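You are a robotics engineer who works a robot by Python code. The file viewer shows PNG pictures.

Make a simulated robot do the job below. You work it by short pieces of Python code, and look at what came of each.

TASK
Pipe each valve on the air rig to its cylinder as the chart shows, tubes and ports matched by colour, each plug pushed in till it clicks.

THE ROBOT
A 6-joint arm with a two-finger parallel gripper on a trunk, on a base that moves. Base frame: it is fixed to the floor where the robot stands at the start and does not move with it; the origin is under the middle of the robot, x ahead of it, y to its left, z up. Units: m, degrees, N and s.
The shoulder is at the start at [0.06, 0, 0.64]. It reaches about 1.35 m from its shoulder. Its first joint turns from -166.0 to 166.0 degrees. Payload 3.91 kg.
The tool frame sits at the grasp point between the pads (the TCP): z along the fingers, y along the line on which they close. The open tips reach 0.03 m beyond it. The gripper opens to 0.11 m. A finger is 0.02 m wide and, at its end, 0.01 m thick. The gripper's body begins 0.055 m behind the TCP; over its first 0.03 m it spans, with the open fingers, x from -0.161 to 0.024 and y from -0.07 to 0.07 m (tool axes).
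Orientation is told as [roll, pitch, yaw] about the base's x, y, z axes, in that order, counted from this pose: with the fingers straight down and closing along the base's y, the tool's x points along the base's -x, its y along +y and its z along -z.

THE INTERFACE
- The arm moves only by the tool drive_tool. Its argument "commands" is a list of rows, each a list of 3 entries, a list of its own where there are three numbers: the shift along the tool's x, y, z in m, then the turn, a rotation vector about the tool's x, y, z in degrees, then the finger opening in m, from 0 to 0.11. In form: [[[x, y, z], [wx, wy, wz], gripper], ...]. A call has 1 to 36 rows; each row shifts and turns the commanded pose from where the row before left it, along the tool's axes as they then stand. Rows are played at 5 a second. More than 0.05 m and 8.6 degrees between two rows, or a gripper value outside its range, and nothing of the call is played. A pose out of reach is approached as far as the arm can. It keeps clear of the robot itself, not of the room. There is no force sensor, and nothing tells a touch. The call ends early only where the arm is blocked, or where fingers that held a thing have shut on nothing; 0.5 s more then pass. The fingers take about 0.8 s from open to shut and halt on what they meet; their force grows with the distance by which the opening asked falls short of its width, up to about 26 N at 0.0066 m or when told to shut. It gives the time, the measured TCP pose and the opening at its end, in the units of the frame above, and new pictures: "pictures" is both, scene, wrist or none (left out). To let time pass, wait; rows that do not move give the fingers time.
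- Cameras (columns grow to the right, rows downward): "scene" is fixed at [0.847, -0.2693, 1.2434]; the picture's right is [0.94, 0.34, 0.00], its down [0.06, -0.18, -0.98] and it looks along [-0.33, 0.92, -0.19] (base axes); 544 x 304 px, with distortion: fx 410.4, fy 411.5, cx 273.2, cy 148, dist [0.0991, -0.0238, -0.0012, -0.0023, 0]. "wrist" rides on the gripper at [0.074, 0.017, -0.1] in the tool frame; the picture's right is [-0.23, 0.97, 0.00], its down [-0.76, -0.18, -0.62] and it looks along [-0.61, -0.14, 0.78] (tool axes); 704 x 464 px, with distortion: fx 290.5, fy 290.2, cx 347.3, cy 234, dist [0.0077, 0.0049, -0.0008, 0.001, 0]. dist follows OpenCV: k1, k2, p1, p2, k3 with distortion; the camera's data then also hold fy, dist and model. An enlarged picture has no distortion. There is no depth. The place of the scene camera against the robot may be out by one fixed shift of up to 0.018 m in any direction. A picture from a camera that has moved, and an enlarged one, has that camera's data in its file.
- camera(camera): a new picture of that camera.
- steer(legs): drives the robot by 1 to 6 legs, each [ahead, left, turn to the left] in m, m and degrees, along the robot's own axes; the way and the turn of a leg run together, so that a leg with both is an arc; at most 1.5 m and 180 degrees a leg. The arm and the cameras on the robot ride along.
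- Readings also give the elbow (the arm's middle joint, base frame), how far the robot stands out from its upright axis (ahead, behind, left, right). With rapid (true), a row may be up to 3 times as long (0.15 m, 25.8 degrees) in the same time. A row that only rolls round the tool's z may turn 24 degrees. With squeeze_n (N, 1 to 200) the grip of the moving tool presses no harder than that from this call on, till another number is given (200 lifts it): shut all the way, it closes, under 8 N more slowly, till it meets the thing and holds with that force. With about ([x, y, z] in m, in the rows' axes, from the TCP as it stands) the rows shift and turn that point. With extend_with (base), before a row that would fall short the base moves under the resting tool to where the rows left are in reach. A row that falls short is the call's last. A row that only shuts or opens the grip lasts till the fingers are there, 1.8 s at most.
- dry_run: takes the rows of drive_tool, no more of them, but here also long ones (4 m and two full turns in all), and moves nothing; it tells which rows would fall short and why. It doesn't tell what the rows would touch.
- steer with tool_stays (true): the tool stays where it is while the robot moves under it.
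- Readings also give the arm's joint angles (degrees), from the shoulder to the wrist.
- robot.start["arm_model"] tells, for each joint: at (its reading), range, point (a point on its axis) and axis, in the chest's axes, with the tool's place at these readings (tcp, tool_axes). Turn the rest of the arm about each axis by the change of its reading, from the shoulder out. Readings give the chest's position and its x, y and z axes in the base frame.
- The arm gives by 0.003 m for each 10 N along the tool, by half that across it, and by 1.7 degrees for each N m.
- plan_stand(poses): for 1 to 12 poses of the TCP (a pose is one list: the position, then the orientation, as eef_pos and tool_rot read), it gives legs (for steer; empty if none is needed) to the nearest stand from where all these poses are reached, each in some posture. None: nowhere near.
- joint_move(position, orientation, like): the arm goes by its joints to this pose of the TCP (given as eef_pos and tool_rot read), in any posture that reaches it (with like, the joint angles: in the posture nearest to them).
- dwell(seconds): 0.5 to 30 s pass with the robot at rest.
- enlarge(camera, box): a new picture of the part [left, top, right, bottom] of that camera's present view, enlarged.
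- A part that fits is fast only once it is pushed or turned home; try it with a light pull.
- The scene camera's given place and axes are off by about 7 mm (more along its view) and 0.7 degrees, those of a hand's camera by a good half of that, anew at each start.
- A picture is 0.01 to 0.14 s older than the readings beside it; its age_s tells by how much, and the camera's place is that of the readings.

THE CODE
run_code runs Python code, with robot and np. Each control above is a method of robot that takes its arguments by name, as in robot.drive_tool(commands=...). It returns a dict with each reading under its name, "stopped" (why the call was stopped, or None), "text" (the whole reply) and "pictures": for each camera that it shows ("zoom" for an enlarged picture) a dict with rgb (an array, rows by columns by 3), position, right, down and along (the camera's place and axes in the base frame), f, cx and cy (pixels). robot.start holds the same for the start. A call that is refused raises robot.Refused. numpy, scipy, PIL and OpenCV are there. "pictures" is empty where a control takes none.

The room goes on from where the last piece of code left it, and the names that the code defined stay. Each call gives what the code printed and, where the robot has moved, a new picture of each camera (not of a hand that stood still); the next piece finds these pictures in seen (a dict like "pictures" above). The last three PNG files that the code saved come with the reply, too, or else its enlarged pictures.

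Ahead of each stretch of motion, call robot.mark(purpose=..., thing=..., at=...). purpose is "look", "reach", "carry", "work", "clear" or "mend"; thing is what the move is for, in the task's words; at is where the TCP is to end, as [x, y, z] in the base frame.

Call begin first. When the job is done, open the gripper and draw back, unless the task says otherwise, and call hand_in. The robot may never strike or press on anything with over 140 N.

Request:
begin()

```text
The code runs in /workdir/runs/start0.
time: 0.0
eef_pos: [0.1913, 0.5626, 1.1929]
tool_rot: [0.1, 0.1, -0.1]
finger_gap: 0.11
joint angles: [-76.9, 0.5, 0.0, 76.5, 0.1, 102.8, 76.9]
elbow: [0.0716, 0.0509, 1.2306]
robot x, y, heading: [-0.0031, -0.0013, -0.2]
stands out: [0.355, 0.305, 0.632, 0.305]
chest position: [0.0617, 0.002, 0.6389]
chest axes: [[1.0, 0.0, -0.0014], [0.0, 1.0, -0.002], [0.0014, 0.002, 1.0]]
at 0 s; pictures: scene, wrist
```

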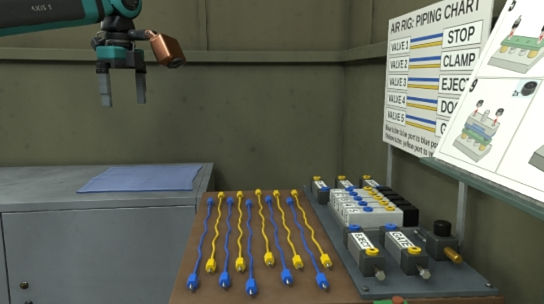

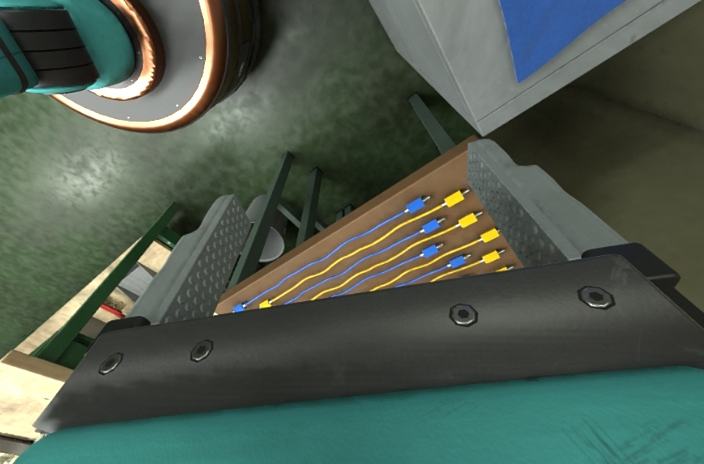

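```python
print(robot.start.keys())
print(robot.start['text'])
print(robot.start['arm_model'])
for k,v in robot.start['pictures'].items():
    print(k,{a:b for a,b in v.items() if a!='rgb'})
from PIL import Image
def save(p,name):
    Image.fromarray(p['rgb']).save(name)
r=robot.enlarge(camera='scene',box=[370,0,544,170]); save(r['pictures']['zoom'],'z1.png'); print(r['text'], {a:b for a,b in r['pictures']['zoom'].items() if a!='rgb'}, r['pictures']['zoom']['rgb'].shape)
r=robot.enlarge(camera='scene',box=[290,160,510,304]); save(r['pictures']['zoom'],'z2.png')
r=robot.enlarge(camera='scene',box=[160,175,360,304]); save(r['pictures']['zoom'],'z3.png')
```

```text
dict_keys(['stopped', 'text', 'time', 'eef_pos', 'tool_rot', 'finger_gap', 'joint angles', 'elbow', 'robot x, y, heading', 'stands out', 'chest position', 'chest axes', 'pictures', 'arm_model'])
time: 0.0
eef_pos: [0.1913, 0.5626, 1.1929]
tool_rot: [0.1, 0.1, -0.1]
finger_gap: 0.11
joint angles: [-76.9, 0.5, 0.0, 76.5, 0.1, 102.8, 76.9]
elbow: [0.0716, 0.0509, 1.2306]
robot x, y, heading: [-0.0031, -0.0013, -0.2]
stands out: [0.355, 0.305, 0.632, 0.305]
chest position: [0.0617, 0.002, 0.6389]
chest axes: [[1.0, 0.0, -0.0014], [0.0, 1.0, -0.002], [0.0014, 0.002, 1.0]]
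{'at': [-76.87, 0.48, 0.0, 76.52, 0.05, 102.82, 76.94], 'range': [[-164.0, 164.0], [-84.0, 118.0], [0.0, 0.0], [2.0, 147.0], [-164.0, 164.0], [-115.0, 115.0], [-172.0, 172.0]], 'point': [[-0.0007, -0.001, -0.1494], [-0.0009, -0.0013, 0.0006], [-0.0008, -0.0002, 0.1784], [0.0099, 0.0475, 0.5931], [0.0462, 0.2033, 0.6779], [0.1284, 0.5563, 0.7624], [0.1285, 0.5566, 0.6924]], 'axis': [[0.0014, 0.002, -1.0], [-0.9739, 0.2271, -0.0009], [0.0, 0.0, 0.0], [-0.9739, 0.2271, -0.0009], [0.2209, 0.9485, 0.2271], [-0.9739, 0.2269, 0.0], [0.0012, 0.0051, -1.0]], 'slides': [False, False, False, False, False, False, False], 'tcp': [0.1286, 0.5573, 0.5574], 'tool_axes': [[-1.0, 0.0009, -0.0012], [0.0009, 1.0, 0.0051], [0.0012, 0.0051, -1.0]]}
scene {'position': array([ 0.847 , -0.2693,  1.2434]), 'right': array([0.9411, 0.3381, 0.    ]), 'down': array([ 0.0639, -0.1778, -0.982 ]), 'along': array([-0.332 ,  0.9242, -0.189 ]), 'f': 410.4, 'cx': 273.2, 'cy': 148.0, 'fy': 411.5, 'dist': array([ 0.0991, -0.0238, -0.0012, -0.0023,  0.    ]), 'model': 'radial', 'age_s': 0.05}
wrist {'position': array([0.1182, 0.5799, 1.2937]), 'right': array([2.278e-01, 9.737e-01, 2.000e-04]), 'down': array([ 0.7625, -0.1785,  0.6219]), 'along': array([ 0.6055, -0.1416, -0.7831]), 'f': 290.5, 'cx': 347.3, 'cy': 234.0, 'fy': 290.2, 'dist': array([ 0.0077,  0.0049, -0.0008,  0.001 ,  0.    ]), 'model': 'radial', 'age_s': 0.044}
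1.84 times; it has an f, cx and cy of its own {'position': array([ 0.847 , -0.2693,  1.2434]), 'right': array([0.9411, 0.3381, 0.    ]), 'down': array([ 0.0639, -0.1778, -0.982 ]), 'along': array([-0.332 ,  0.9242, -0.189 ]), 'f': 755.3, 'cx': 37.6, 'cy': 266.9, 'age_s': 0.05} (307, 544, 3)
at 0 s; pictures: z1.png, z2.png, z3.png
```

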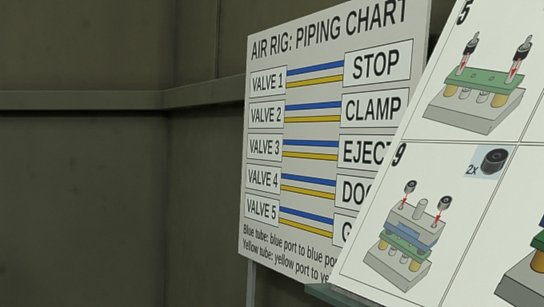

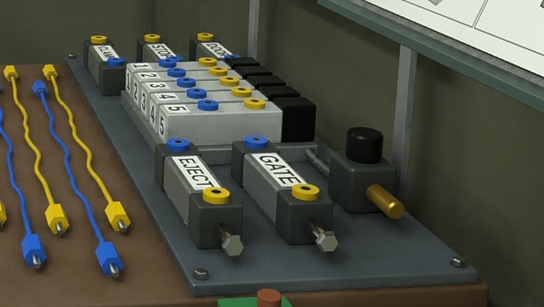

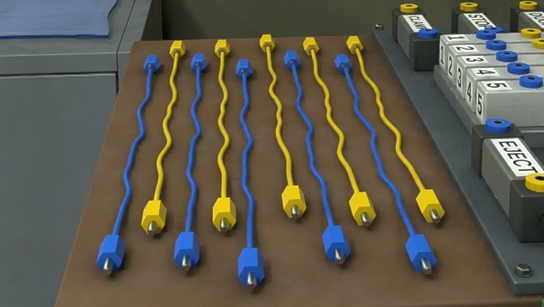

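```python
def zoom(cam,box,name,scale=2):
    r=robot.enlarge(camera=cam,box=box); p=r['pictures']['zoom']
    im=Image.fromarray(p['rgb']); 
    if scale!=1: im=im.resize((im.width*scale,im.height*scale),Image.LANCZOS)
    im.save(name); print(name,r['text'].split('\n')[0],p['f'],p['cx'],p['cy'],p['rgb'].shape); return p
pa=zoom('scene',[300,168,410,230],'z1.png')
pb=zoom('scene',[335,212,470,290],'z2.png')
pc=zoom('scene',[180,245,280,302],'z3.png')
```

```text
z1.png 4.98 times; it has an f, cx and cy of its own 2044.9 -132.9 -98.9 (307, 544, 3)
z2.png 3.97 times; it has an f, cx and cy of its own 1629.9 -233.1 -249.1 (307, 544, 3)
z3.png 5.49 times; it has an f, cx and cy of its own 2251.8 505.8 -525.7 (307, 544, 3)
at 0 s; pictures: z1.png, z2.png, z3.png
```

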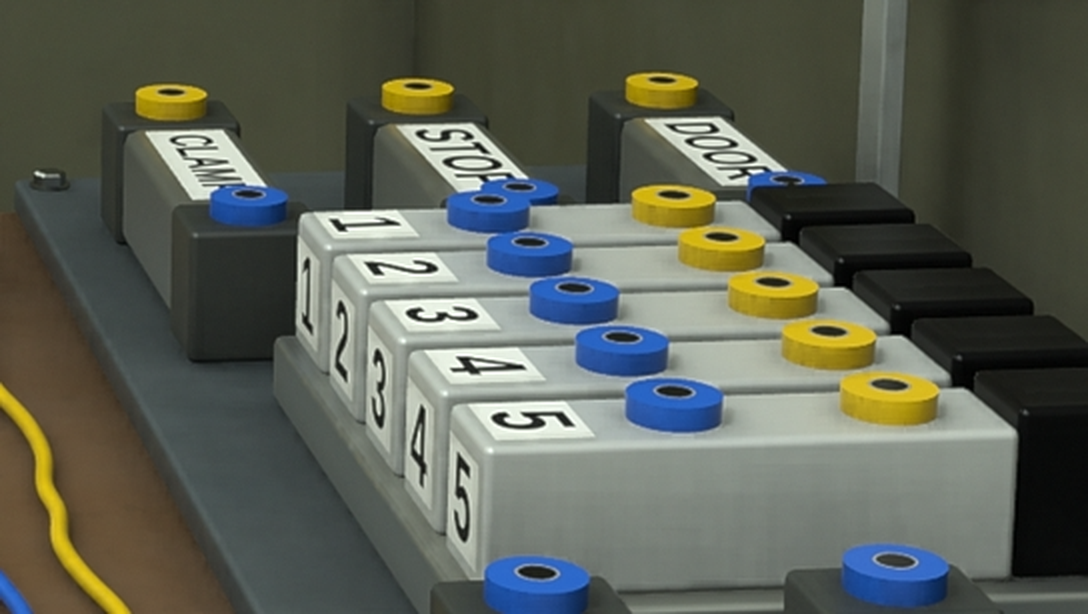

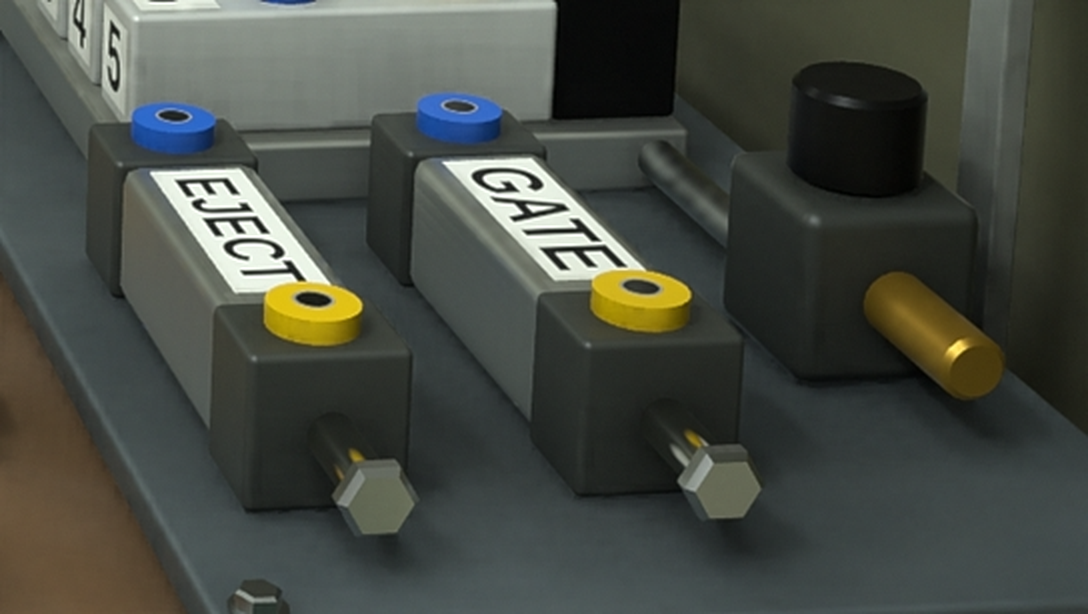

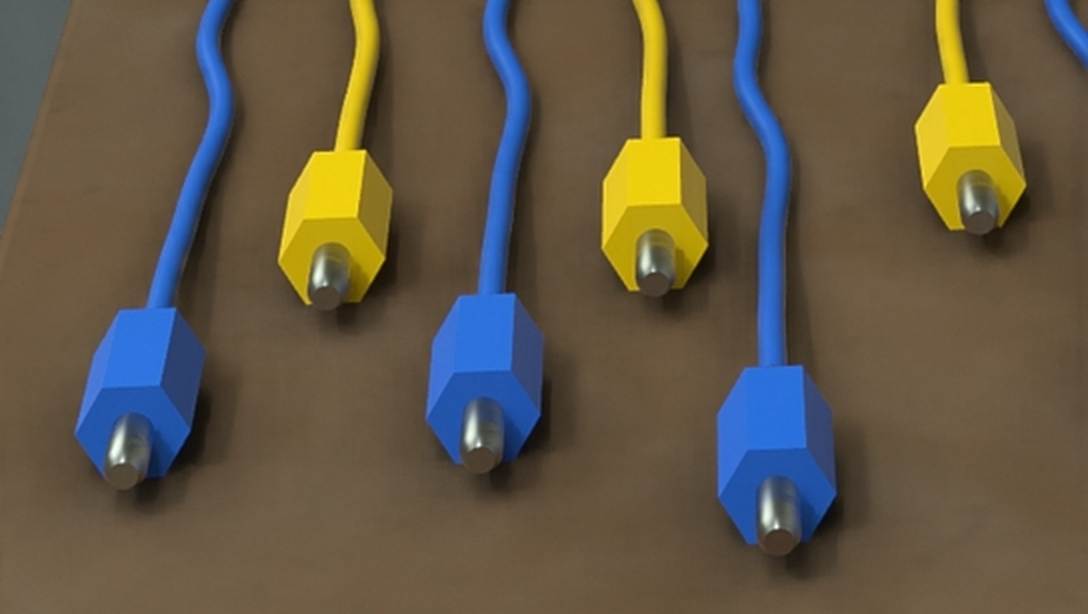

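```python
pg=zoom('scene',[40,0,240,115],'z1.png')
pw=zoom('wrist',[380,170,540,280],'z2.png',1)
pf=zoom('scene',[200,180,305,215],'z3.png')
```

```text
z1.png 2.70 times; it has an f, cx and cy of its own 1109.0 621.2 393.0 (307, 544, 3)
z2.png 4.19 times; it has an f, cx and cy of its own 1216.3 -117.2 267.9 (461, 704, 3)
z3.png 5.20 times; it has an f, cx and cy of its own 2134.0 378.5 -102.5 (307, 544, 3)
at 0 s; pictures: z1.png, z2.png, z3.png
```

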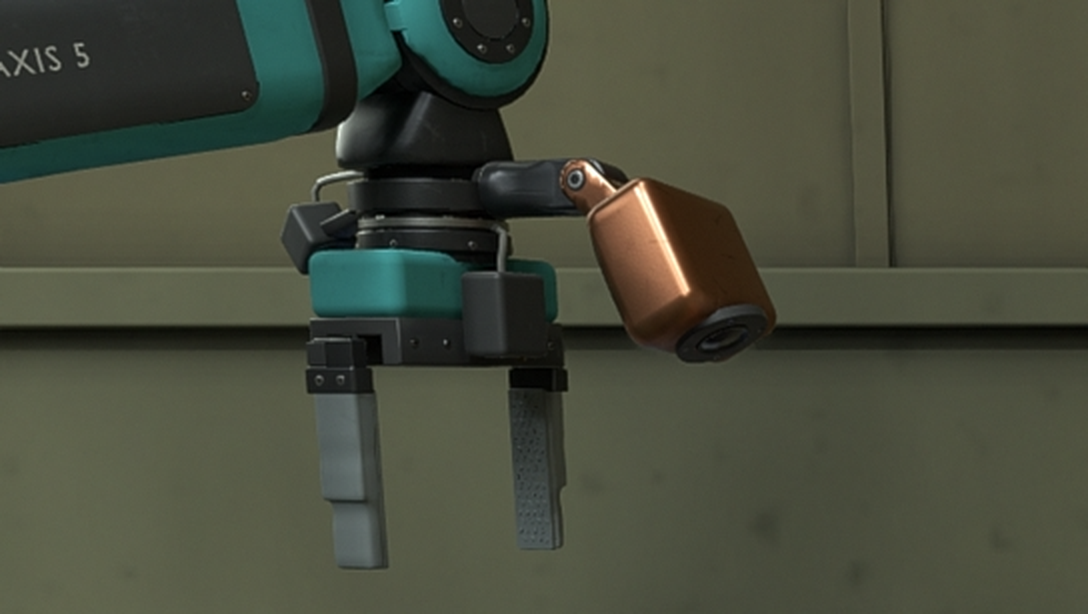

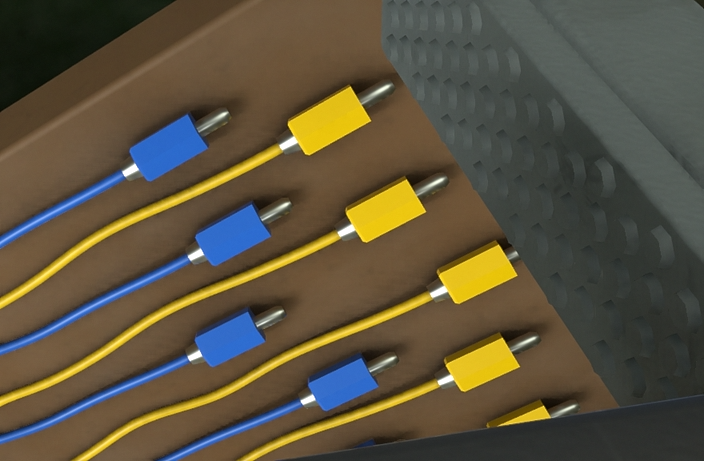

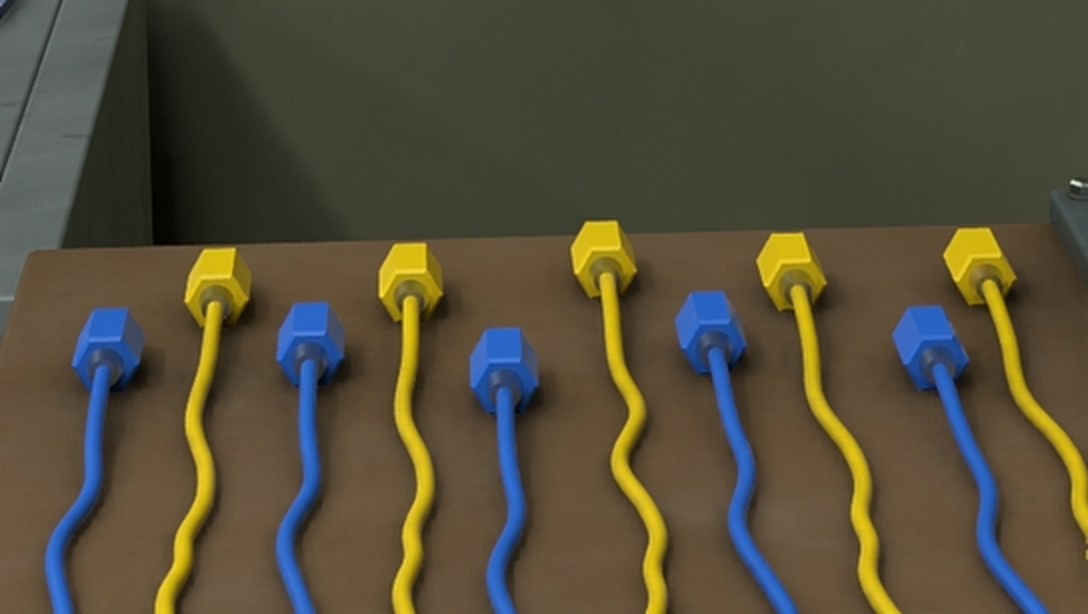

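```python
import cv2
from scipy.spatial.transform import Rotation as Rot
from scipy.optimize import least_squares
np.set_printoptions(precision=4,suppress=True,linewidth=160)
def camR(p):
    M=np.array([p['right'],p['down'],p['along']]).T
    u,s,vt=np.linalg.svd(M); return u@vt
def ray(p,uv,scale=1):
    u,v=uv
    if scale!=1: u=(u+0.5)/scale-0.5; v=(v+0.5)/scale-0.5
    fy=p.get('fy',p['f'])
    if 'dist' in p and p['dist'] is not None:
        K=np.array([[p['f'],0,p['cx']],[0,fy,p['cy']],[0,0,1]])
        x,y=cv2.undistortPoints(np.array([[[u,v]]],float),K,np.array(p['dist'],float))[0,0]
    else: x,y=(u-p['cx'])/p['f'],(v-p['cy'])/fy
    d=camR(p)@np.array([x,y,1.]); return np.array(p['position'],float),d/np.linalg.norm(d)
def proj(p,X):
    X=np.atleast_2d(X); c=(X-p['position'])@camR(p); x=c[:,0]/c[:,2]; y=c[:,1]/c[:,2]
    if 'dist' in p and p['dist'] is not None:
        k1,k2,p1,p2,k3=p['dist']; r2=x*x+y*y; f=1+k1*r2+k2*r2**2+k3*r2**3
        x,y=x*f+2*p1*x*y+p2*(r2+2*x*x), y*f+p1*(r2+2*y*y)+2*p2*x*y
    return np.stack([p['f']*x+p['cx'],p.get('fy',p['f'])*y+p['cy']],1)
def tri(rays):
    A=np.zeros((3,3));b=np.zeros(3)
    for o,d in rays:
        M=np.eye(3)-np.outer(d,d);A+=M;b+=M@o
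    X=np.linalg.solve(A,b)
    return X,[float(np.linalg.norm(np.cross(X-o,d))) for o,d in rays]
def onz(r,z):
    o,d=r; return o+d*(z-o[2])/d[2]
# collar/tube junction
W=[(124,175),(281,148),(189,259),(339,234),(187,356),(431,295),(301,402),(438,382)]
S=[(101,369),(214,305),(309,363),(410,298),(505,392),(607,275),(715,350),(797,288)]
for w,s in zip(W,S):
    print(tri([ray(pw,w),ray(pf,s,2)]))
```

```text
(array([0.3747, 0.6034, 0.9202]), [0.009718999289952455, 0.009718999289952823])
(array([0.3758, 0.6597, 0.92  ]), [0.009737047794093252, 0.009737047794093104])
(array([0.419 , 0.6239, 0.9207]), [0.009395013271432204, 0.009395013271432624])
(array([0.4198, 0.6801, 0.9207]), [0.009344481669221204, 0.00934448166922094])
(array([0.4708, 0.6201, 0.9205]), [0.008550102315675205, 0.0085501023156751])
(array([0.4586, 0.7155, 0.9209]), [0.009161419337257668, 0.009161419337257589])
(array([0.5067, 0.6648, 0.9216]), [0.008776848391113269, 0.008776848391113291])
(array([0.5081, 0.7206, 0.9212]), [0.008840905310997786, 0.008840905310997803])
at 0 s; pictures: none, as the robot has not moved
```

```python
sc0=robot.start['pictures']['scene']; wr0=robot.start['pictures']['wrist']
for s in S+[(940,368),(990,283)]: print('far',onz(ray(pf,s,2),0.92))
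for w in W: print('farw',onz(ray(pw,w),0.92))
for s in [(122,474),(325,296),(481,458),(655,283),(778,541),(981,220)]: print('near tip',onz(ray(pc,s,2),0.92))
print('near plug wrist',onz(ray(wr0,(240,308)),0.925))
for n,s in dict(tl=(205,191),bl=(170,303),br=(508,302),plate_bl=(364,298),plate_br=(505,294),plate_tl=(302,186)).items(): print(n,onz(ray(sc0,s),0.91))
portsA=dict(clampY=(171,92),stopY=(417,86),doorY=(661,80),clampB=(247,194),stopB=(520,186),doorB=(786,179),v1B=(488,199),v2B=(529,241),v3B=(573,287),v4B=(621,337),v5B=(673,391),v1Y=(672,194),v2Y=(720,236),v3Y=(772,282),v4Y=(828,331),v5Y=(889,385))
portsB=dict(ejectB=(173,115),gateB=(459,106),ejectY=(313,298),gateY=(641,287))
for z in (0.96,0.975):
  print(z)
  for n,s in portsA.items(): print(n,onz(ray(pa,s,2),z))
  for n,s in portsB.items(): print(n,onz(ray(pb,s,2),z))
# fingers
print(proj(pg,np.array([[0.1913,0.5626-0.06,1.1929-0.03],[0.1913,0.5626+0.06,1.1929-0.03]]))*2+.5)
Image.fromarray(sc0['rgb']).resize((1632,912),Image.LANCZOS).save('z1.png')
Image.fromarray(wr0['rgb']).resize((1408,928),Image.LANCZOS).save('z2.png')
```

```text
far [0.3752 0.5855 0.92  ]
far [0.3778 0.6389 0.92  ]
far [0.4195 0.6062 0.92  ]
far [0.4211 0.6605 0.92  ]
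far [0.4715 0.6024 0.92  ]
far [0.4601 0.6948 0.92  ]
far [0.5067 0.6478 0.92  ]
far [0.509  0.7008 0.92  ]
far [0.5614 0.6532 0.92  ]
far [0.5533 0.7212 0.92  ]
farw [0.3848 0.6092 0.92  ]
farw [0.3859 0.6661 0.92  ]
farw [0.4301 0.6297 0.92  ]
farw [0.4309 0.6866 0.92  ]
farw [0.4816 0.625  0.92  ]
farw [0.4705 0.7224 0.92  ]
farw [0.5199 0.6707 0.92  ]
farw [0.521  0.7275 0.92  ]
near tip [0.5392 0.2251 0.92  ]
near tip [0.5411 0.2797 0.92  ]
near tip [0.5838 0.2456 0.92  ]
near tip [0.5857 0.3    0.92  ]
near tip [0.6308 0.2397 0.92  ]
near tip [0.6246 0.3355 0.92  ]
near plug wrist [0.5408 0.2572 0.925 ]
tl [0.2963 0.7036 0.91  ]
bl [0.5209 0.1987 0.91  ]
br [0.9769 0.3719 0.91  ]
plate_bl [0.7833 0.3054 0.91  ]
plate_br [0.9768 0.3945 0.91  ]
plate_tl [0.5369 0.8414 0.91  ]
0.96
clampY [0.598  0.7699 0.96  ]
stopY [0.6589 0.7985 0.96  ]
doorY [0.72   0.8272 0.96  ]
clampB [0.6386 0.6818 0.96  ]
stopB [0.7005 0.7114 0.96  ]
doorB [0.7616 0.74   0.96  ]
v1B [0.6949 0.6975 0.96  ]
v2B [0.7099 0.6658 0.96  ]
v3B [0.7249 0.6335 0.96  ]
v4B [0.7401 0.601  0.96  ]
v5B [0.7553 0.5685 0.96  ]
v1Y [0.7366 0.717  0.96  ]
v2Y [0.7517 0.6852 0.96  ]
v3Y [0.767  0.6526 0.96  ]
v4Y [0.7822 0.6205 0.96  ]
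v5Y [0.7976 0.5878 0.96  ]
ejectB [0.7441 0.4568 0.96  ]
gateB [0.8063 0.4851 0.96  ]
ejectY [0.7864 0.3664 0.96  ]
gateY [0.8489 0.3944 0.96  ]
0.975
clampY [0.6112 0.7149 0.975 ]
stopY [0.6689 0.742  0.975 ]
doorY [0.7267 0.7691 0.975 ]
clampB [0.6497 0.6315 0.975 ]
stopB [0.7082 0.6595 0.975 ]
doorB [0.7661 0.6866 0.975 ]
v1B [0.703  0.6463 0.975 ]
v2B [0.7171 0.6163 0.975 ]
v3B [0.7313 0.5857 0.975 ]
v4B [0.7457 0.5549 0.975 ]
v5B [0.7601 0.5241 0.975 ]
v1Y [0.7425 0.6648 0.975 ]
v2Y [0.7568 0.6346 0.975 ]
v3Y [0.7712 0.6038 0.975 ]
v4Y [0.7857 0.5734 0.975 ]
v5Y [0.8002 0.5424 0.975 ]
ejectB [0.7496 0.4183 0.975 ]
gateB [0.8085 0.4452 0.975 ]
ejectY [0.7897 0.3327 0.975 ]
gateY [0.8488 0.3593 0.975 ]
[[408.1809 551.8328]
 [580.8664 531.678 ]]
at 0 s; pictures: z1.png, z2.png
```

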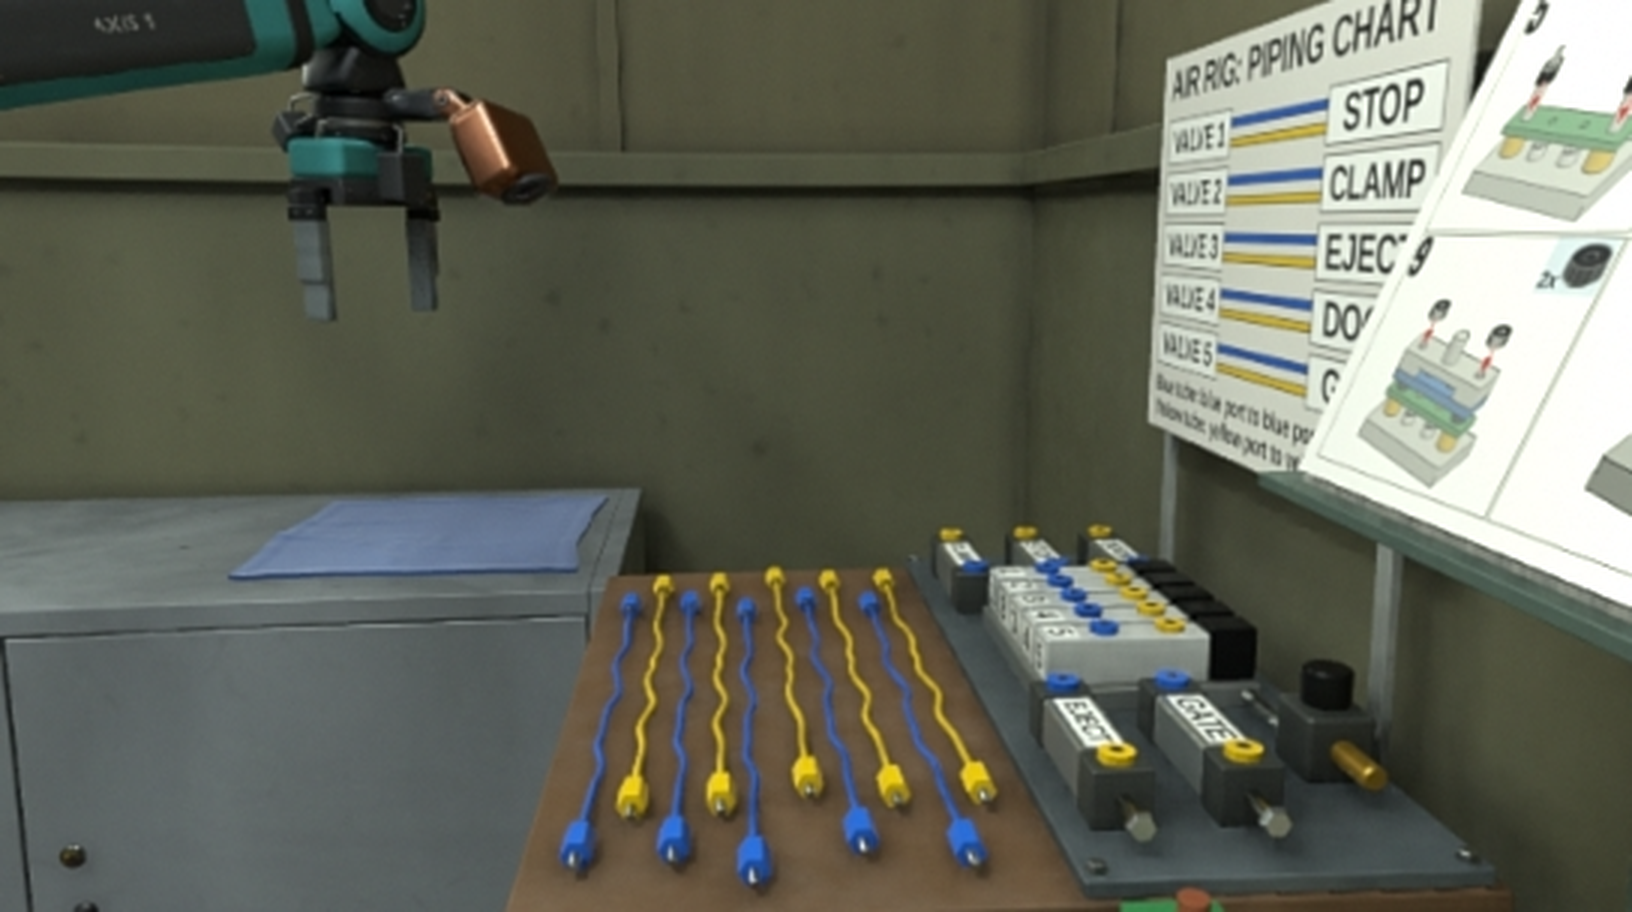

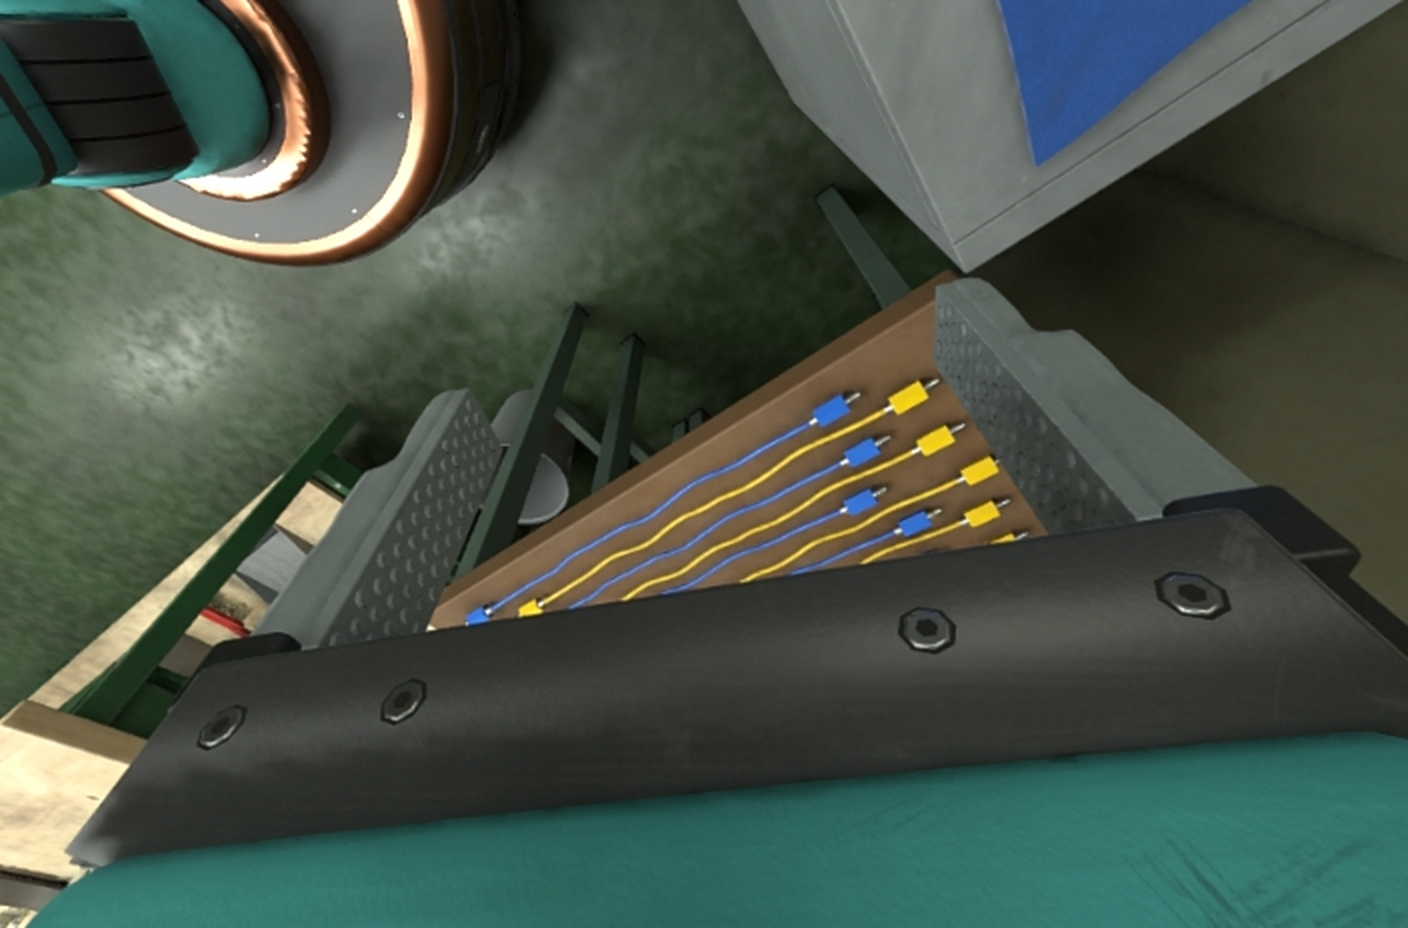

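```python
R0=np.diag([-1.,1,-1])
def rpy2R(rpy): return Rot.from_euler('xyz',rpy,degrees=True).as_matrix()@R0
def R2rpy(R): return Rot.from_matrix(R@R0.T).as_euler('xyz',degrees=True)
st=robot.start
Rt=rpy2R(st['tool_rot']); pt=np.array(st['eef_pos'])
camT=Rt.T@(wr0['position']-pt); camRT=Rt.T@camR(wr0); print(camT); print(camRT.T)
def tray(p,uv,scale=1):
    o,d=ray(p,uv,scale); return Rt.T@(o-pt),Rt.T@d
for n,uv in dict(railR=(1240,510),railL=(215,668)).items(): print(n,onz(tray(wr0,uv,2),-0.055))
for n,uv in dict(tipR=(938,285),tipR2=(936,365),tipL=(467,391),tipL2=(500,440)).items(): print(n,onz(tray(wr0,uv,2),0.03))
am=st['arm_model']
A_at=np.array(am['at']);A_pt=np.array(am['point']);A_ax=np.array(am['axis']);A_rng=np.array(am['range'])
chest=np.array(st['chest position']); chestR=np.array(st['chest axes']).T
def fk(q,all=False):
    R=np.eye(3);t=np.zeros(3);pts=[]
    for i in range(7):
        pts.append(chest+chestR@(R@A_pt[i]+t))
        if i==2: continue
        Ri=Rot.from_rotvec(A_ax[i]/np.linalg.norm(A_ax[i])*np.radians(q[i]-A_at[i])).as_matrix()
        t=t+R@(A_pt[i]-Ri@A_pt[i]); R=R@Ri
    p=chest+chestR@(R@np.array(am['tcp'])+t); Rr=chestR@R@np.array(am['tool_axes']).T
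    return (p,Rr,pts) if all else (p,Rr)
print(fk(st['joint angles']),R2rpy(fk(st['joint angles'])[1]))
fR=zoom('wrist',[450,125,690,283],'z1.png',2)
fL=zoom('wrist',[70,185,300,337],'z2.png',2)
g2=zoom('scene',[85,15,195,77],'z3.png',2)
```

```text
[ 0.0733  0.0173 -0.1006]
[[-0.2261  0.9741  0.0011]
 [-0.7617 -0.1761 -0.6235]
 [-0.6072 -0.1419  0.7818]]
railR [ 0.0195  0.0636 -0.055 ]
railL [ 0.0185 -0.0632 -0.055 ]
tipR [0.0117 0.0599 0.03  ]
tipR2 [-0.0094  0.0601  0.03  ]
tipL [ 0.0103 -0.0583  0.03  ]
tipL2 [-0.0062 -0.0567  0.03  ]
(array([0.1907, 0.5608, 1.195 ]), array([[-1.    , -0.0005, -0.001 ],
       [-0.0005,  1.    ,  0.0036],
       [ 0.0009,  0.0036, -1.    ]])) [0.2081 0.0543 0.0296]
z1.png 2.92 times; it has an f, cx and cy of its own 848.7 -287.1 317.4 (461, 704, 3)
z2.png 3.03 times; it has an f, cx and cy of its own 879.8 840.3 148.5 (461, 704, 3)
z3.png 4.98 times; it has an f, cx and cy of its own 2044.9 920.9 651.0 (307, 544, 3)
at 0 s; pictures: z1.png, z2.png, z3.png
```

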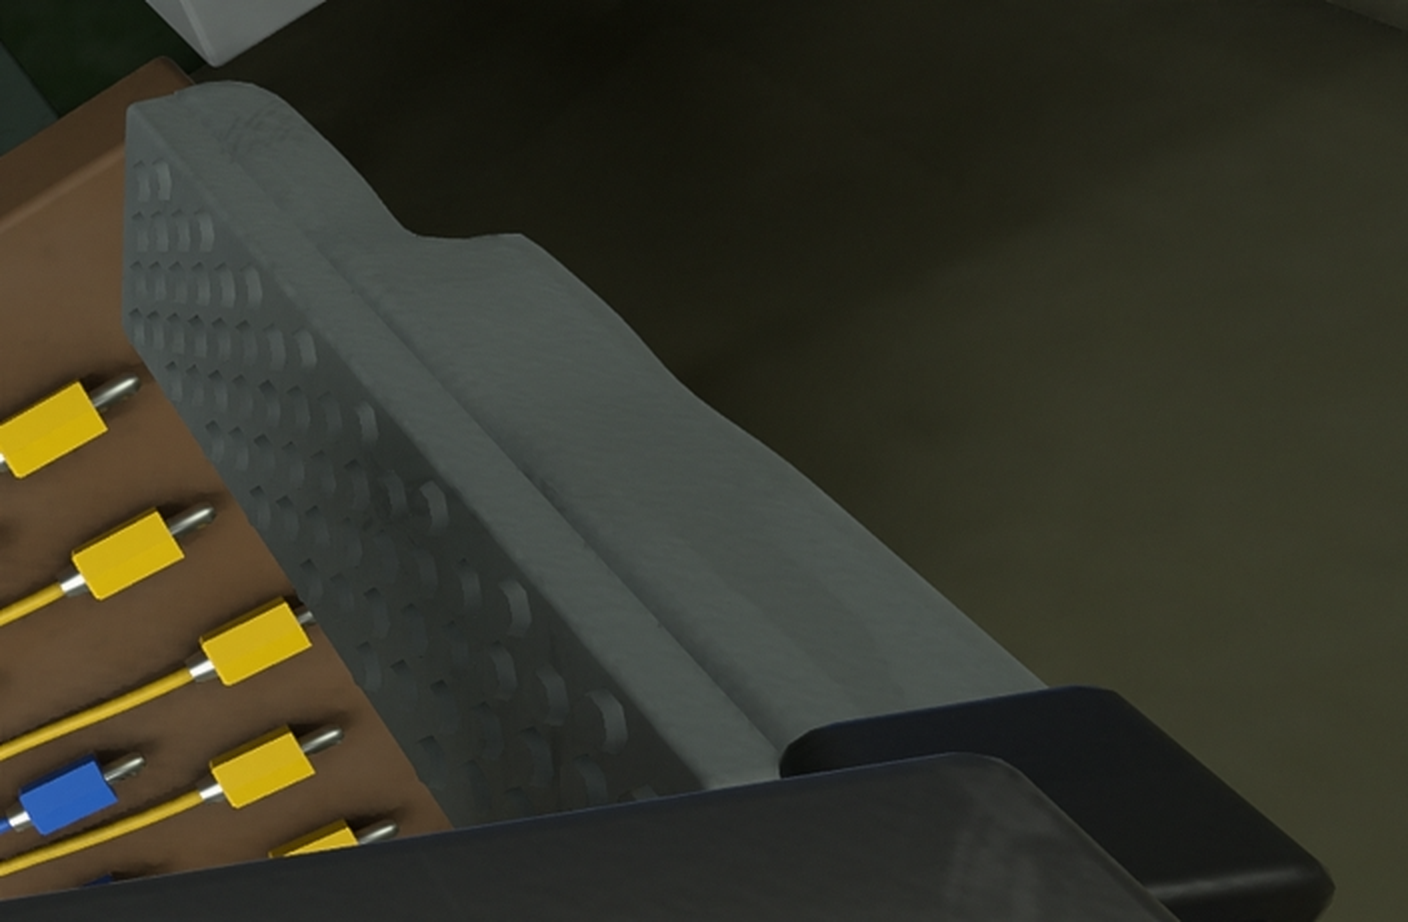

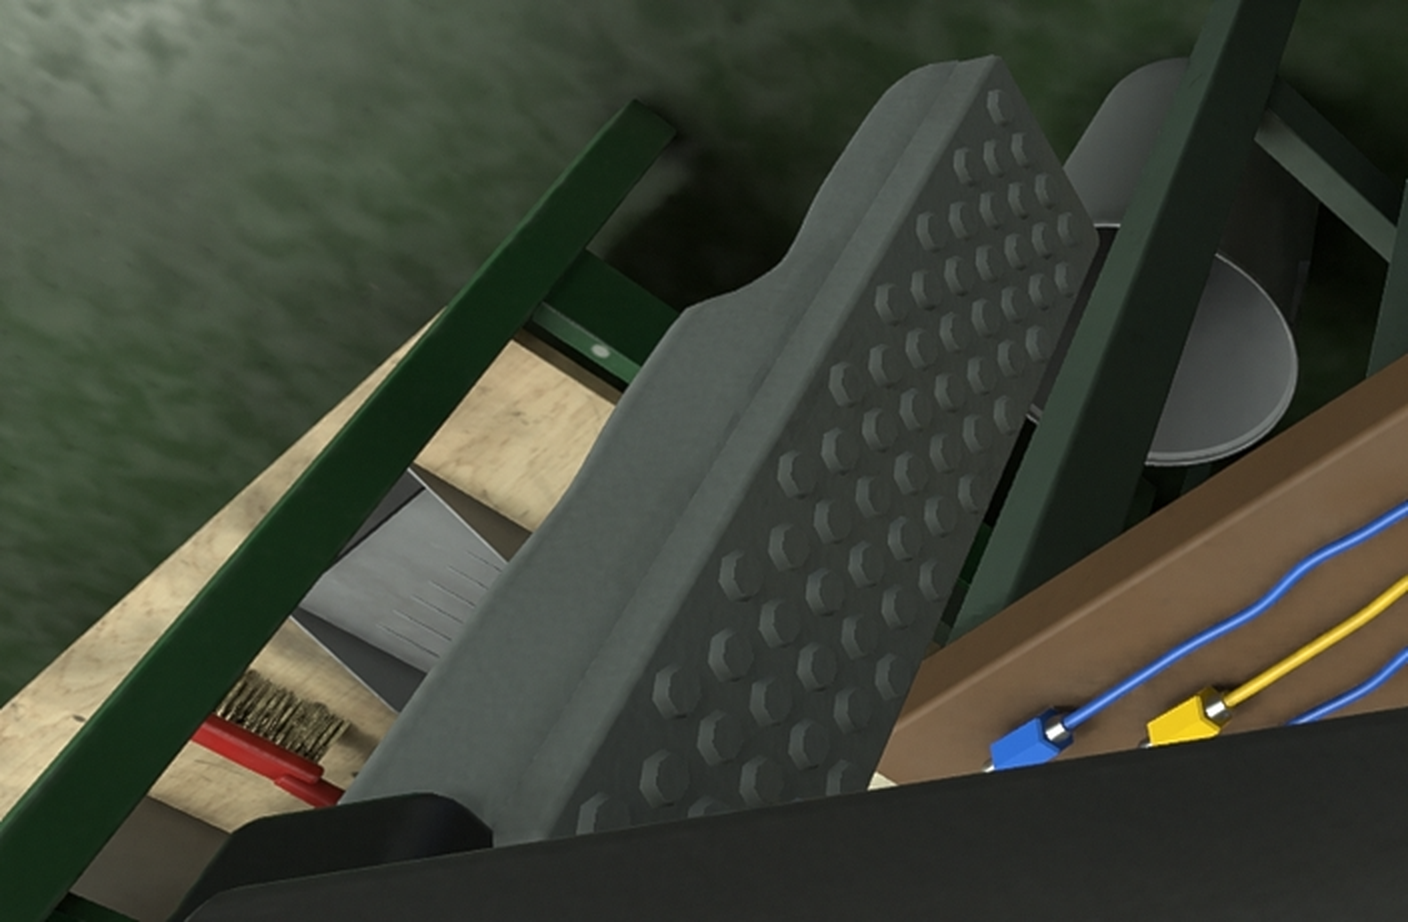

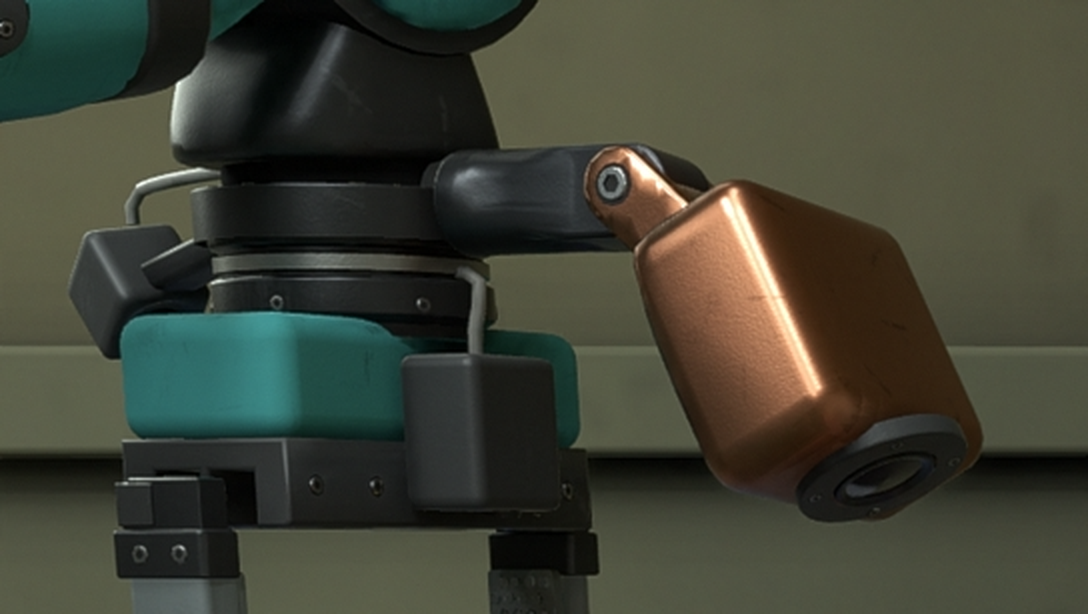

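```python
ANG=np.radians(25.0)
U=np.array([np.cos(ANG),np.sin(ANG),0]);V=np.array([-np.sin(ANG),np.cos(ANG),0]);Z=np.array([0,0,1.])
def uvz(u,v,z): return u*U+v*V+z*Z
def touv(X): X=np.asarray(X); return np.stack([X@U,X@V,X@Z],-1)
def hd(psi): return np.cos(np.radians(psi))*U+np.sin(np.radians(psi))*V
def Rpick(psi,th):
    a=hd(psi);t=np.radians(th); z=a*np.cos(t)-Z*np.sin(t); x=-a*np.sin(t)-Z*np.cos(t); return np.array([x,np.cross(z,x),z]).T
def Rins(psi,th):
    a=hd(psi);t=np.radians(th); z=a*np.sin(t)-Z*np.cos(t); x=a*np.cos(t)+Z*np.sin(t); return np.array([x,np.cross(z,x),z]).T
idx=[0,1,3,4,5,6]
def ik(p,R,q0):
    def f(x):
        q=np.zeros(7);q[idx]=x; a,b=fk(q)
        return np.r_[(a-p)*3,Rot.from_matrix(b@R.T).as_rotvec(),1e-6*(x-np.array(q0)[idx])]
    s=least_squares(f,np.array(q0,float)[idx],method='lm'); q=np.zeros(7);q[idx]=s.x; return q,np.linalg.norm(s.fun[:6])
G=np.array([0.0054,0,0.0254])
def wrap(a): return (a+180)%360-180
q0=[-40,10,0,90,0,50,0]
for n,P,R in [('far10',uvz(.82,.45,.92),Rpick(90,42)),('far1',uvz(.59,.4,.92),Rpick(90,42)),('near10',uvz(.82,.05,.92),Rpick(-90,42)),('near1',uvz(.59,.0,.92),Rpick(-90,42)),('near1 -120',uvz(.62,.0,.92),Rpick(-120,42)),('far1 120',uvz(.62,.4,.92),Rpick(120,42))]+[('V3Y %d'%s,uvz(.956,.23,.99),Rins(s,42)) for s in (-30,0,10,20,30,60)]:
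    best=None
    for j4 in (-50,50):
      for j6 in (-120,0,120):
        q,e=ik(P-R@G,R,[-40,10,0,90,j4,50,j6]); q=wrap(q)
        if e<1e-3 and q[5]>0 and q[3]>0: best=q
    print(n,np.round(best))
```

```text
far10 [-47.  24.   0.  80.  50.  65. -86.]
far1 [-51.   2.   0. 109.  53.  57. -90.]
near10 [-43.  22.   0.  83. -45.  93. 113.]
near1 [-45.  -0.   0. 112. -44.  90. 119.]
near1 -120 [-40.   9.   0. 100. -33. 106. 136.]
far1 120 [ -48.   12.    0.   96.   48.   82. -108.]
V3Y -30 [ -49.   24.    0.   71.  -37.   62. -115.]
V3Y 0 [ -44.   19.    0.   79.  -18.   43. -152.]
V3Y 10 [ -42.   18.    0.   80.   -7.   40. -169.]
V3Y 20 [-40.  18.   0.  80.   5.  40. 172.]
V3Y 30 [-38.  19.   0.  79.  17.  43. 155.]
V3Y 60 [-33.  24.   0.  72.  37.  61. 117.]
at 0 s; pictures: none, as the robot has not moved
```

```python
import time, pickle
from scipy.spatial.transform import Slerp
from scipy.interpolate import PchipInterpolator,CubicSpline
def mosaic(cam,box,k,name=None):
    """pinhole mosaic of box at k-fold zoom"""
    Wd,Ht=(704,464) if cam=='wrist' else (544,304)
    tw,th=Wd/k,Ht/k
    nx=max(1,int(np.ceil((box[2]-box[0]-tw)/(tw*0.93)-1e-9))+1); ny=max(1,int(np.ceil((box[3]-box[1]-th)/(th*0.93)-1e-9))+1)
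    xs=np.linspace(box[0],box[2]-tw,nx) if nx>1 else [(box[0]+box[2]-tw)/2]
    ys=np.linspace(box[1],box[3]-th,ny) if ny>1 else [(box[1]+box[3]-th)/2]
    T=[]
    for y in ys:
        for x in xs:
            x=min(max(x,0),Wd-tw);y=min(max(y,0),Ht-th)
            T.append(robot.enlarge(camera=cam,box=[int(x),int(y),int(x)+int(tw),int(y)+int(th)])['pictures']['zoom'])
    if len(T)==1: P=dict(T[0])
    else:
        f=np.mean([t['f'] for t in T])
        x0=min(-t['cx']/t['f'] for t in T);x1=max((t['rgb'].shape[1]-1-t['cx'])/t['f'] for t in T)
        y0=min(-t['cy']/t['f'] for t in T);y1=max((t['rgb'].shape[0]-1-t['cy'])/t['f'] for t in T)
        w,h=int((x1-x0)*f),int((y1-y0)*f);cx,cy=-x0*f,-y0*f
        acc=np.zeros((h,w,3),np.float32);ws=np.zeros((h,w),np.float32)
        for t in T:
            s=f/t['f'];M=np.array([[s,0,cx-s*t['cx']],[0,s,cy-s*t['cy']]])
            hh,ww=t['rgb'].shape[:2]
            wt=np.outer(np.minimum(np.minimum(np.arange(hh),np.arange(hh)[::-1]),15),np.minimum(np.minimum(np.arange(ww),np.arange(ww)[::-1]),15)).astype(np.float32)
            wv=cv2.warpAffine(wt,M,(w,h)); acc+=cv2.warpAffine(t['rgb'].astype(np.float32),M,(w,h),flags=cv2.INTER_CUBIC,borderMode=cv2.BORDER_REPLICATE)*wv[...,None]; ws+=wv
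        P={k_:np.mean([t[k_] for t in T],0) for k_ in ('position','right','down','along')}
        P.update(f=f,cx=cx,cy=cy,rgb=np.clip(acc/np.maximum(ws,1e-6)[...,None],0,255).astype(np.uint8))
    if name: Image.fromarray(P['rgb']).save(name)
    return P
CMD=dict(p=pt.copy(),R=Rt.copy(),g=0.11)
LOG=[]
def path(keys,vmax=0.04,wmax=8.0,ease=True,N=400):
    """keys: [(p,R,gap)], smooth pass through them -> list of poses"""
    ks=[(CMD['p'],CMD['R'],CMD['g'])]+list(keys)
    t=[0]
    for a,b in zip(ks[:-1],ks[1:]):
        t.append(t[-1]+max(np.linalg.norm(b[0]-a[0])/vmax,np.degrees(Rot.from_matrix(a[1].T@b[1]).magnitude())/wmax,1e-3))
    t=np.array(t); Pp=PchipInterpolator(t,touv(np.array([k[0] for k in ks]))); Sl=Slerp(t,Rot.from_matrix([k[1] for k in ks]))
    B=np.array([U,V,Z])
    s=np.linspace(0,t[-1],N);P=Pp(s)@B;Rr=Sl(s)
    c=np.r_[0,np.cumsum(np.maximum(np.linalg.norm(np.diff(P,axis=0),axis=1)/vmax,np.degrees((Rr[:-1].inv()*Rr[1:]).magnitude())/wmax)+1e-9)]
    n=max(1,int(np.ceil(c[-1]-1e-4)))
    if ease and c[-1]>1.5: n=int(np.ceil(c[-1]+1)); w=np.ones(n); w[0]=w[-1]=0.5
    else: w=np.ones(n)
    ss=np.clip(np.interp(np.cumsum(w)/w.sum()*c[-1],c,s),0,t[-1])
    return [(Pp(x)@B,Sl(x).as_matrix(),float(np.interp(x,t,[k[2] for k in ks]))) for x in ss]
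def rows_of(poses):
    p,R=CMD['p'],CMD['R'];rows=[]
    for a,b,g in poses:
        rows.append([(R.T@(a-p)).tolist(),np.degrees(Rot.from_matrix(R.T@b).as_rotvec()).tolist(),float(min(max(g,0),0.11))]);p,R=a,b
    return rows
LAST=dict(st)
def play(poses,**kw):
    global LAST
    for i in range(0,len(poses),36):
        ch=poses[i:i+36]
        r=robot.drive_tool(commands=rows_of(ch),**kw); LAST=r
        CMD.update(p=ch[-1][0].copy(),R=ch[-1][1].copy(),g=ch[-1][2])
        dp=np.array(r['eef_pos'])-CMD['p'];dr=np.degrees(Rot.from_matrix(rpy2R(r['tool_rot'])@CMD['R'].T).as_rotvec())
        LOG.append(dict(cp=CMD['p'].copy(),cR=CMD['R'].copy(),r={k:v for k,v in r.items() if k!='pictures'}))
        print('t=%.1f rows=%d err uvz mm'%(r['time'],len(ch)),np.round(touv(dp)*1e3,1),'deg',np.round(touv(dr),2),'gap',r['finger_gap'],'q',np.round(r['joint angles']),'STOPPED '+r['text'] if r['stopped'] else '')
        if r['stopped']: break
    return r
def jcheck(poses):
    q=np.array(LAST['joint angles'],float);Q=[]
    for p,R,g in poses:
        q,e=ik(p,R,q);Q.append(q)
    Q=np.array(Q); ok=np.all((Q>=A_rng[:,0]-1e-6)&(Q<=A_rng[:,1]+1e-6))
    print('joints ok' if ok else 'JOINT LIMIT',np.round(Q.min(0)),np.round(Q.max(0)),'max step',np.round(np.abs(np.diff(Q,axis=0)).max(0)) if len(Q)>1 else '')
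    return ok
SN=[]
def snap(wbox=(0,0,704,330),k=3,sbox=None):
    d=dict(cp=CMD['p'].copy(),cR=CMD['R'].copy(),r={k_:v for k_,v in LAST.items() if k_!='pictures'})
    d['w']=mosaic('wrist',wbox,k)
    if sbox: d['s']=mosaic('scene',sbox,5)
    SN.append(d); return d
t0=time.time(); d=snap(sbox=(85,15,195,115)); print(time.time()-t0,d['w']['rgb'].shape)
SC=mosaic('scene',(165,165,515,304),6,'z1.png'); print(time.time()-t0,SC['rgb'].shape)
Rh=Rpick(90,50); sl=Slerp([0,1],Rot.from_matrix([Rt,Rh]))
K1=(uvz(.66,.36,1.15),sl(0.33).as_matrix(),0.07);K2=(uvz(.78,.38,1.08),sl(0.68).as_matrix(),0.04);K3=(uvz(.815,.42,1.0),Rh,0.03)
jcheck(path([K1,K2,K3])); print(robot.dry_run(commands=rows_of(path([K1,K2,K3])))['text'])
```

```text
34.84941267967224 (981, 2089, 3)
57.118446588516235 (839, 2101, 3)
joints ok [-75.   1.   0.  72.  -0.  70. -76.] [-47.  23.   0.  76.  39. 102.  73.] max step [ 3.  2.  0.  1.  4.  3. 10.]
every row is in reach
at 0 s; pictures: scene, wrist
```

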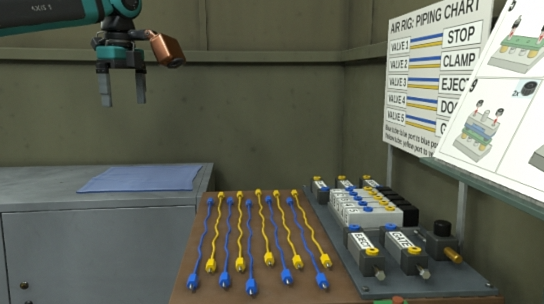

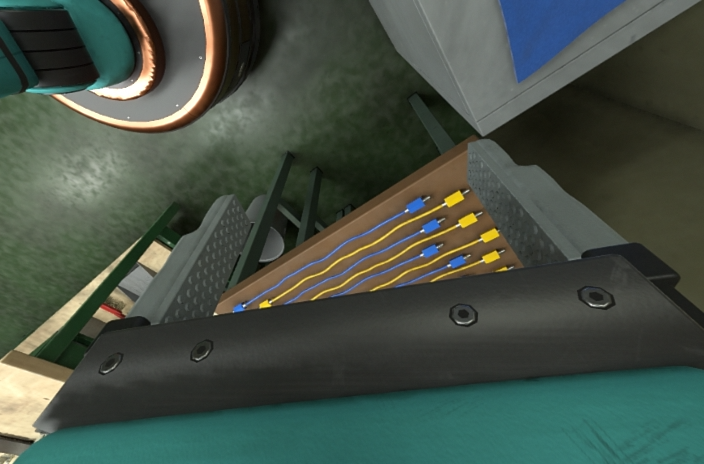

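```python
CT=np.array([0.074,0.017,-0.1]); CR=camRT.copy()
def vcam(p,R): 
    M=R@CR; return dict(position=p+R@CT,right=M[:,0],down=M[:,1],along=M[:,2],f=290.5,cx=347.3,cy=234.)
kp=dict(far1=uvz(.6,.39,.92),far10=uvz(.82,.45,.92),clampB=uvz(.867,.36,.96),clampY=uvz(.867,.46,.96),doorB=uvz(1.003,.36,.96),doorY=uvz(1.003,.46,.96),v1B=uvz(.912,.3,.973),v5Y=uvz(.956,.16,.973))
K1=(uvz(.68,.36,1.13),sl(0.33).as_matrix(),0.08);K2=(uvz(.79,.37,1.05),sl(0.72).as_matrix(),0.05);K3=(uvz(.815,.41,.99),Rh,0.03)
for K in (K1,K2,K3):
    c=vcam(K[0],K[1]); print({k:np.round(proj(c,v)[0]).tolist() for k,v in kp.items()})
```

```text
{'far1': [326.0, -66.0], 'far10': [383.0, 175.0], 'clampB': [322.0, 233.0], 'clampY': [396.0, 220.0], 'doorB': [328.0, 288.0], 'doorY': [387.0, 277.0], 'v1B': [282.0, 269.0], 'v5Y': [187.0, 305.0]}
{'far1': [731.0, -446.0], 'far10': [345.0, 125.0], 'clampB': [223.0, 161.0], 'clampY': [328.0, 195.0], 'doorB': [155.0, 247.0], 'doorY': [252.0, 255.0], 'v1B': [89.0, 191.0], 'v5Y': [-523.0, 159.0]}
{'far1': [978.0, -127.0], 'far10': [335.0, 133.0], 'clampB': [144.0, 132.0], 'clampY': [276.0, 213.0], 'doorB': [-170.0, 213.0], 'doorY': [97.0, 248.0], 'v1B': [-577.0, 55.0], 'v5Y': [920.0, 360.0]}
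at 0 s; pictures: none, as the robot has not moved
```

```python
robot.mark(purpose='reach',thing='yellow tube, far plug',at=uvz(.82,.43,.94).tolist())
K1=(uvz(.68,.36,1.13),sl(0.33).as_matrix(),0.10)
play(path([K1]))
d=snap(); Image.fromarray(d['w']['rgb']).save('z1.png')
c=proj(sc0,CMD['p'])[0]; print(c)
d['s']=mosaic('scene',(c[0]-54,c[1]-85,c[0]+54,c[1]+30),5,'z2.png')
```

```text
t=3.2 rows=9 err uvz mm [ 0.3 -1.4  2.8] deg [-0.08  0.05  0.2 ] gap 0.1 q [-55.   9.   0.  73.   5.  83.  19.] 
[246.863 118.037]
at 3 s; pictures: scene, wrist, z2.png
```

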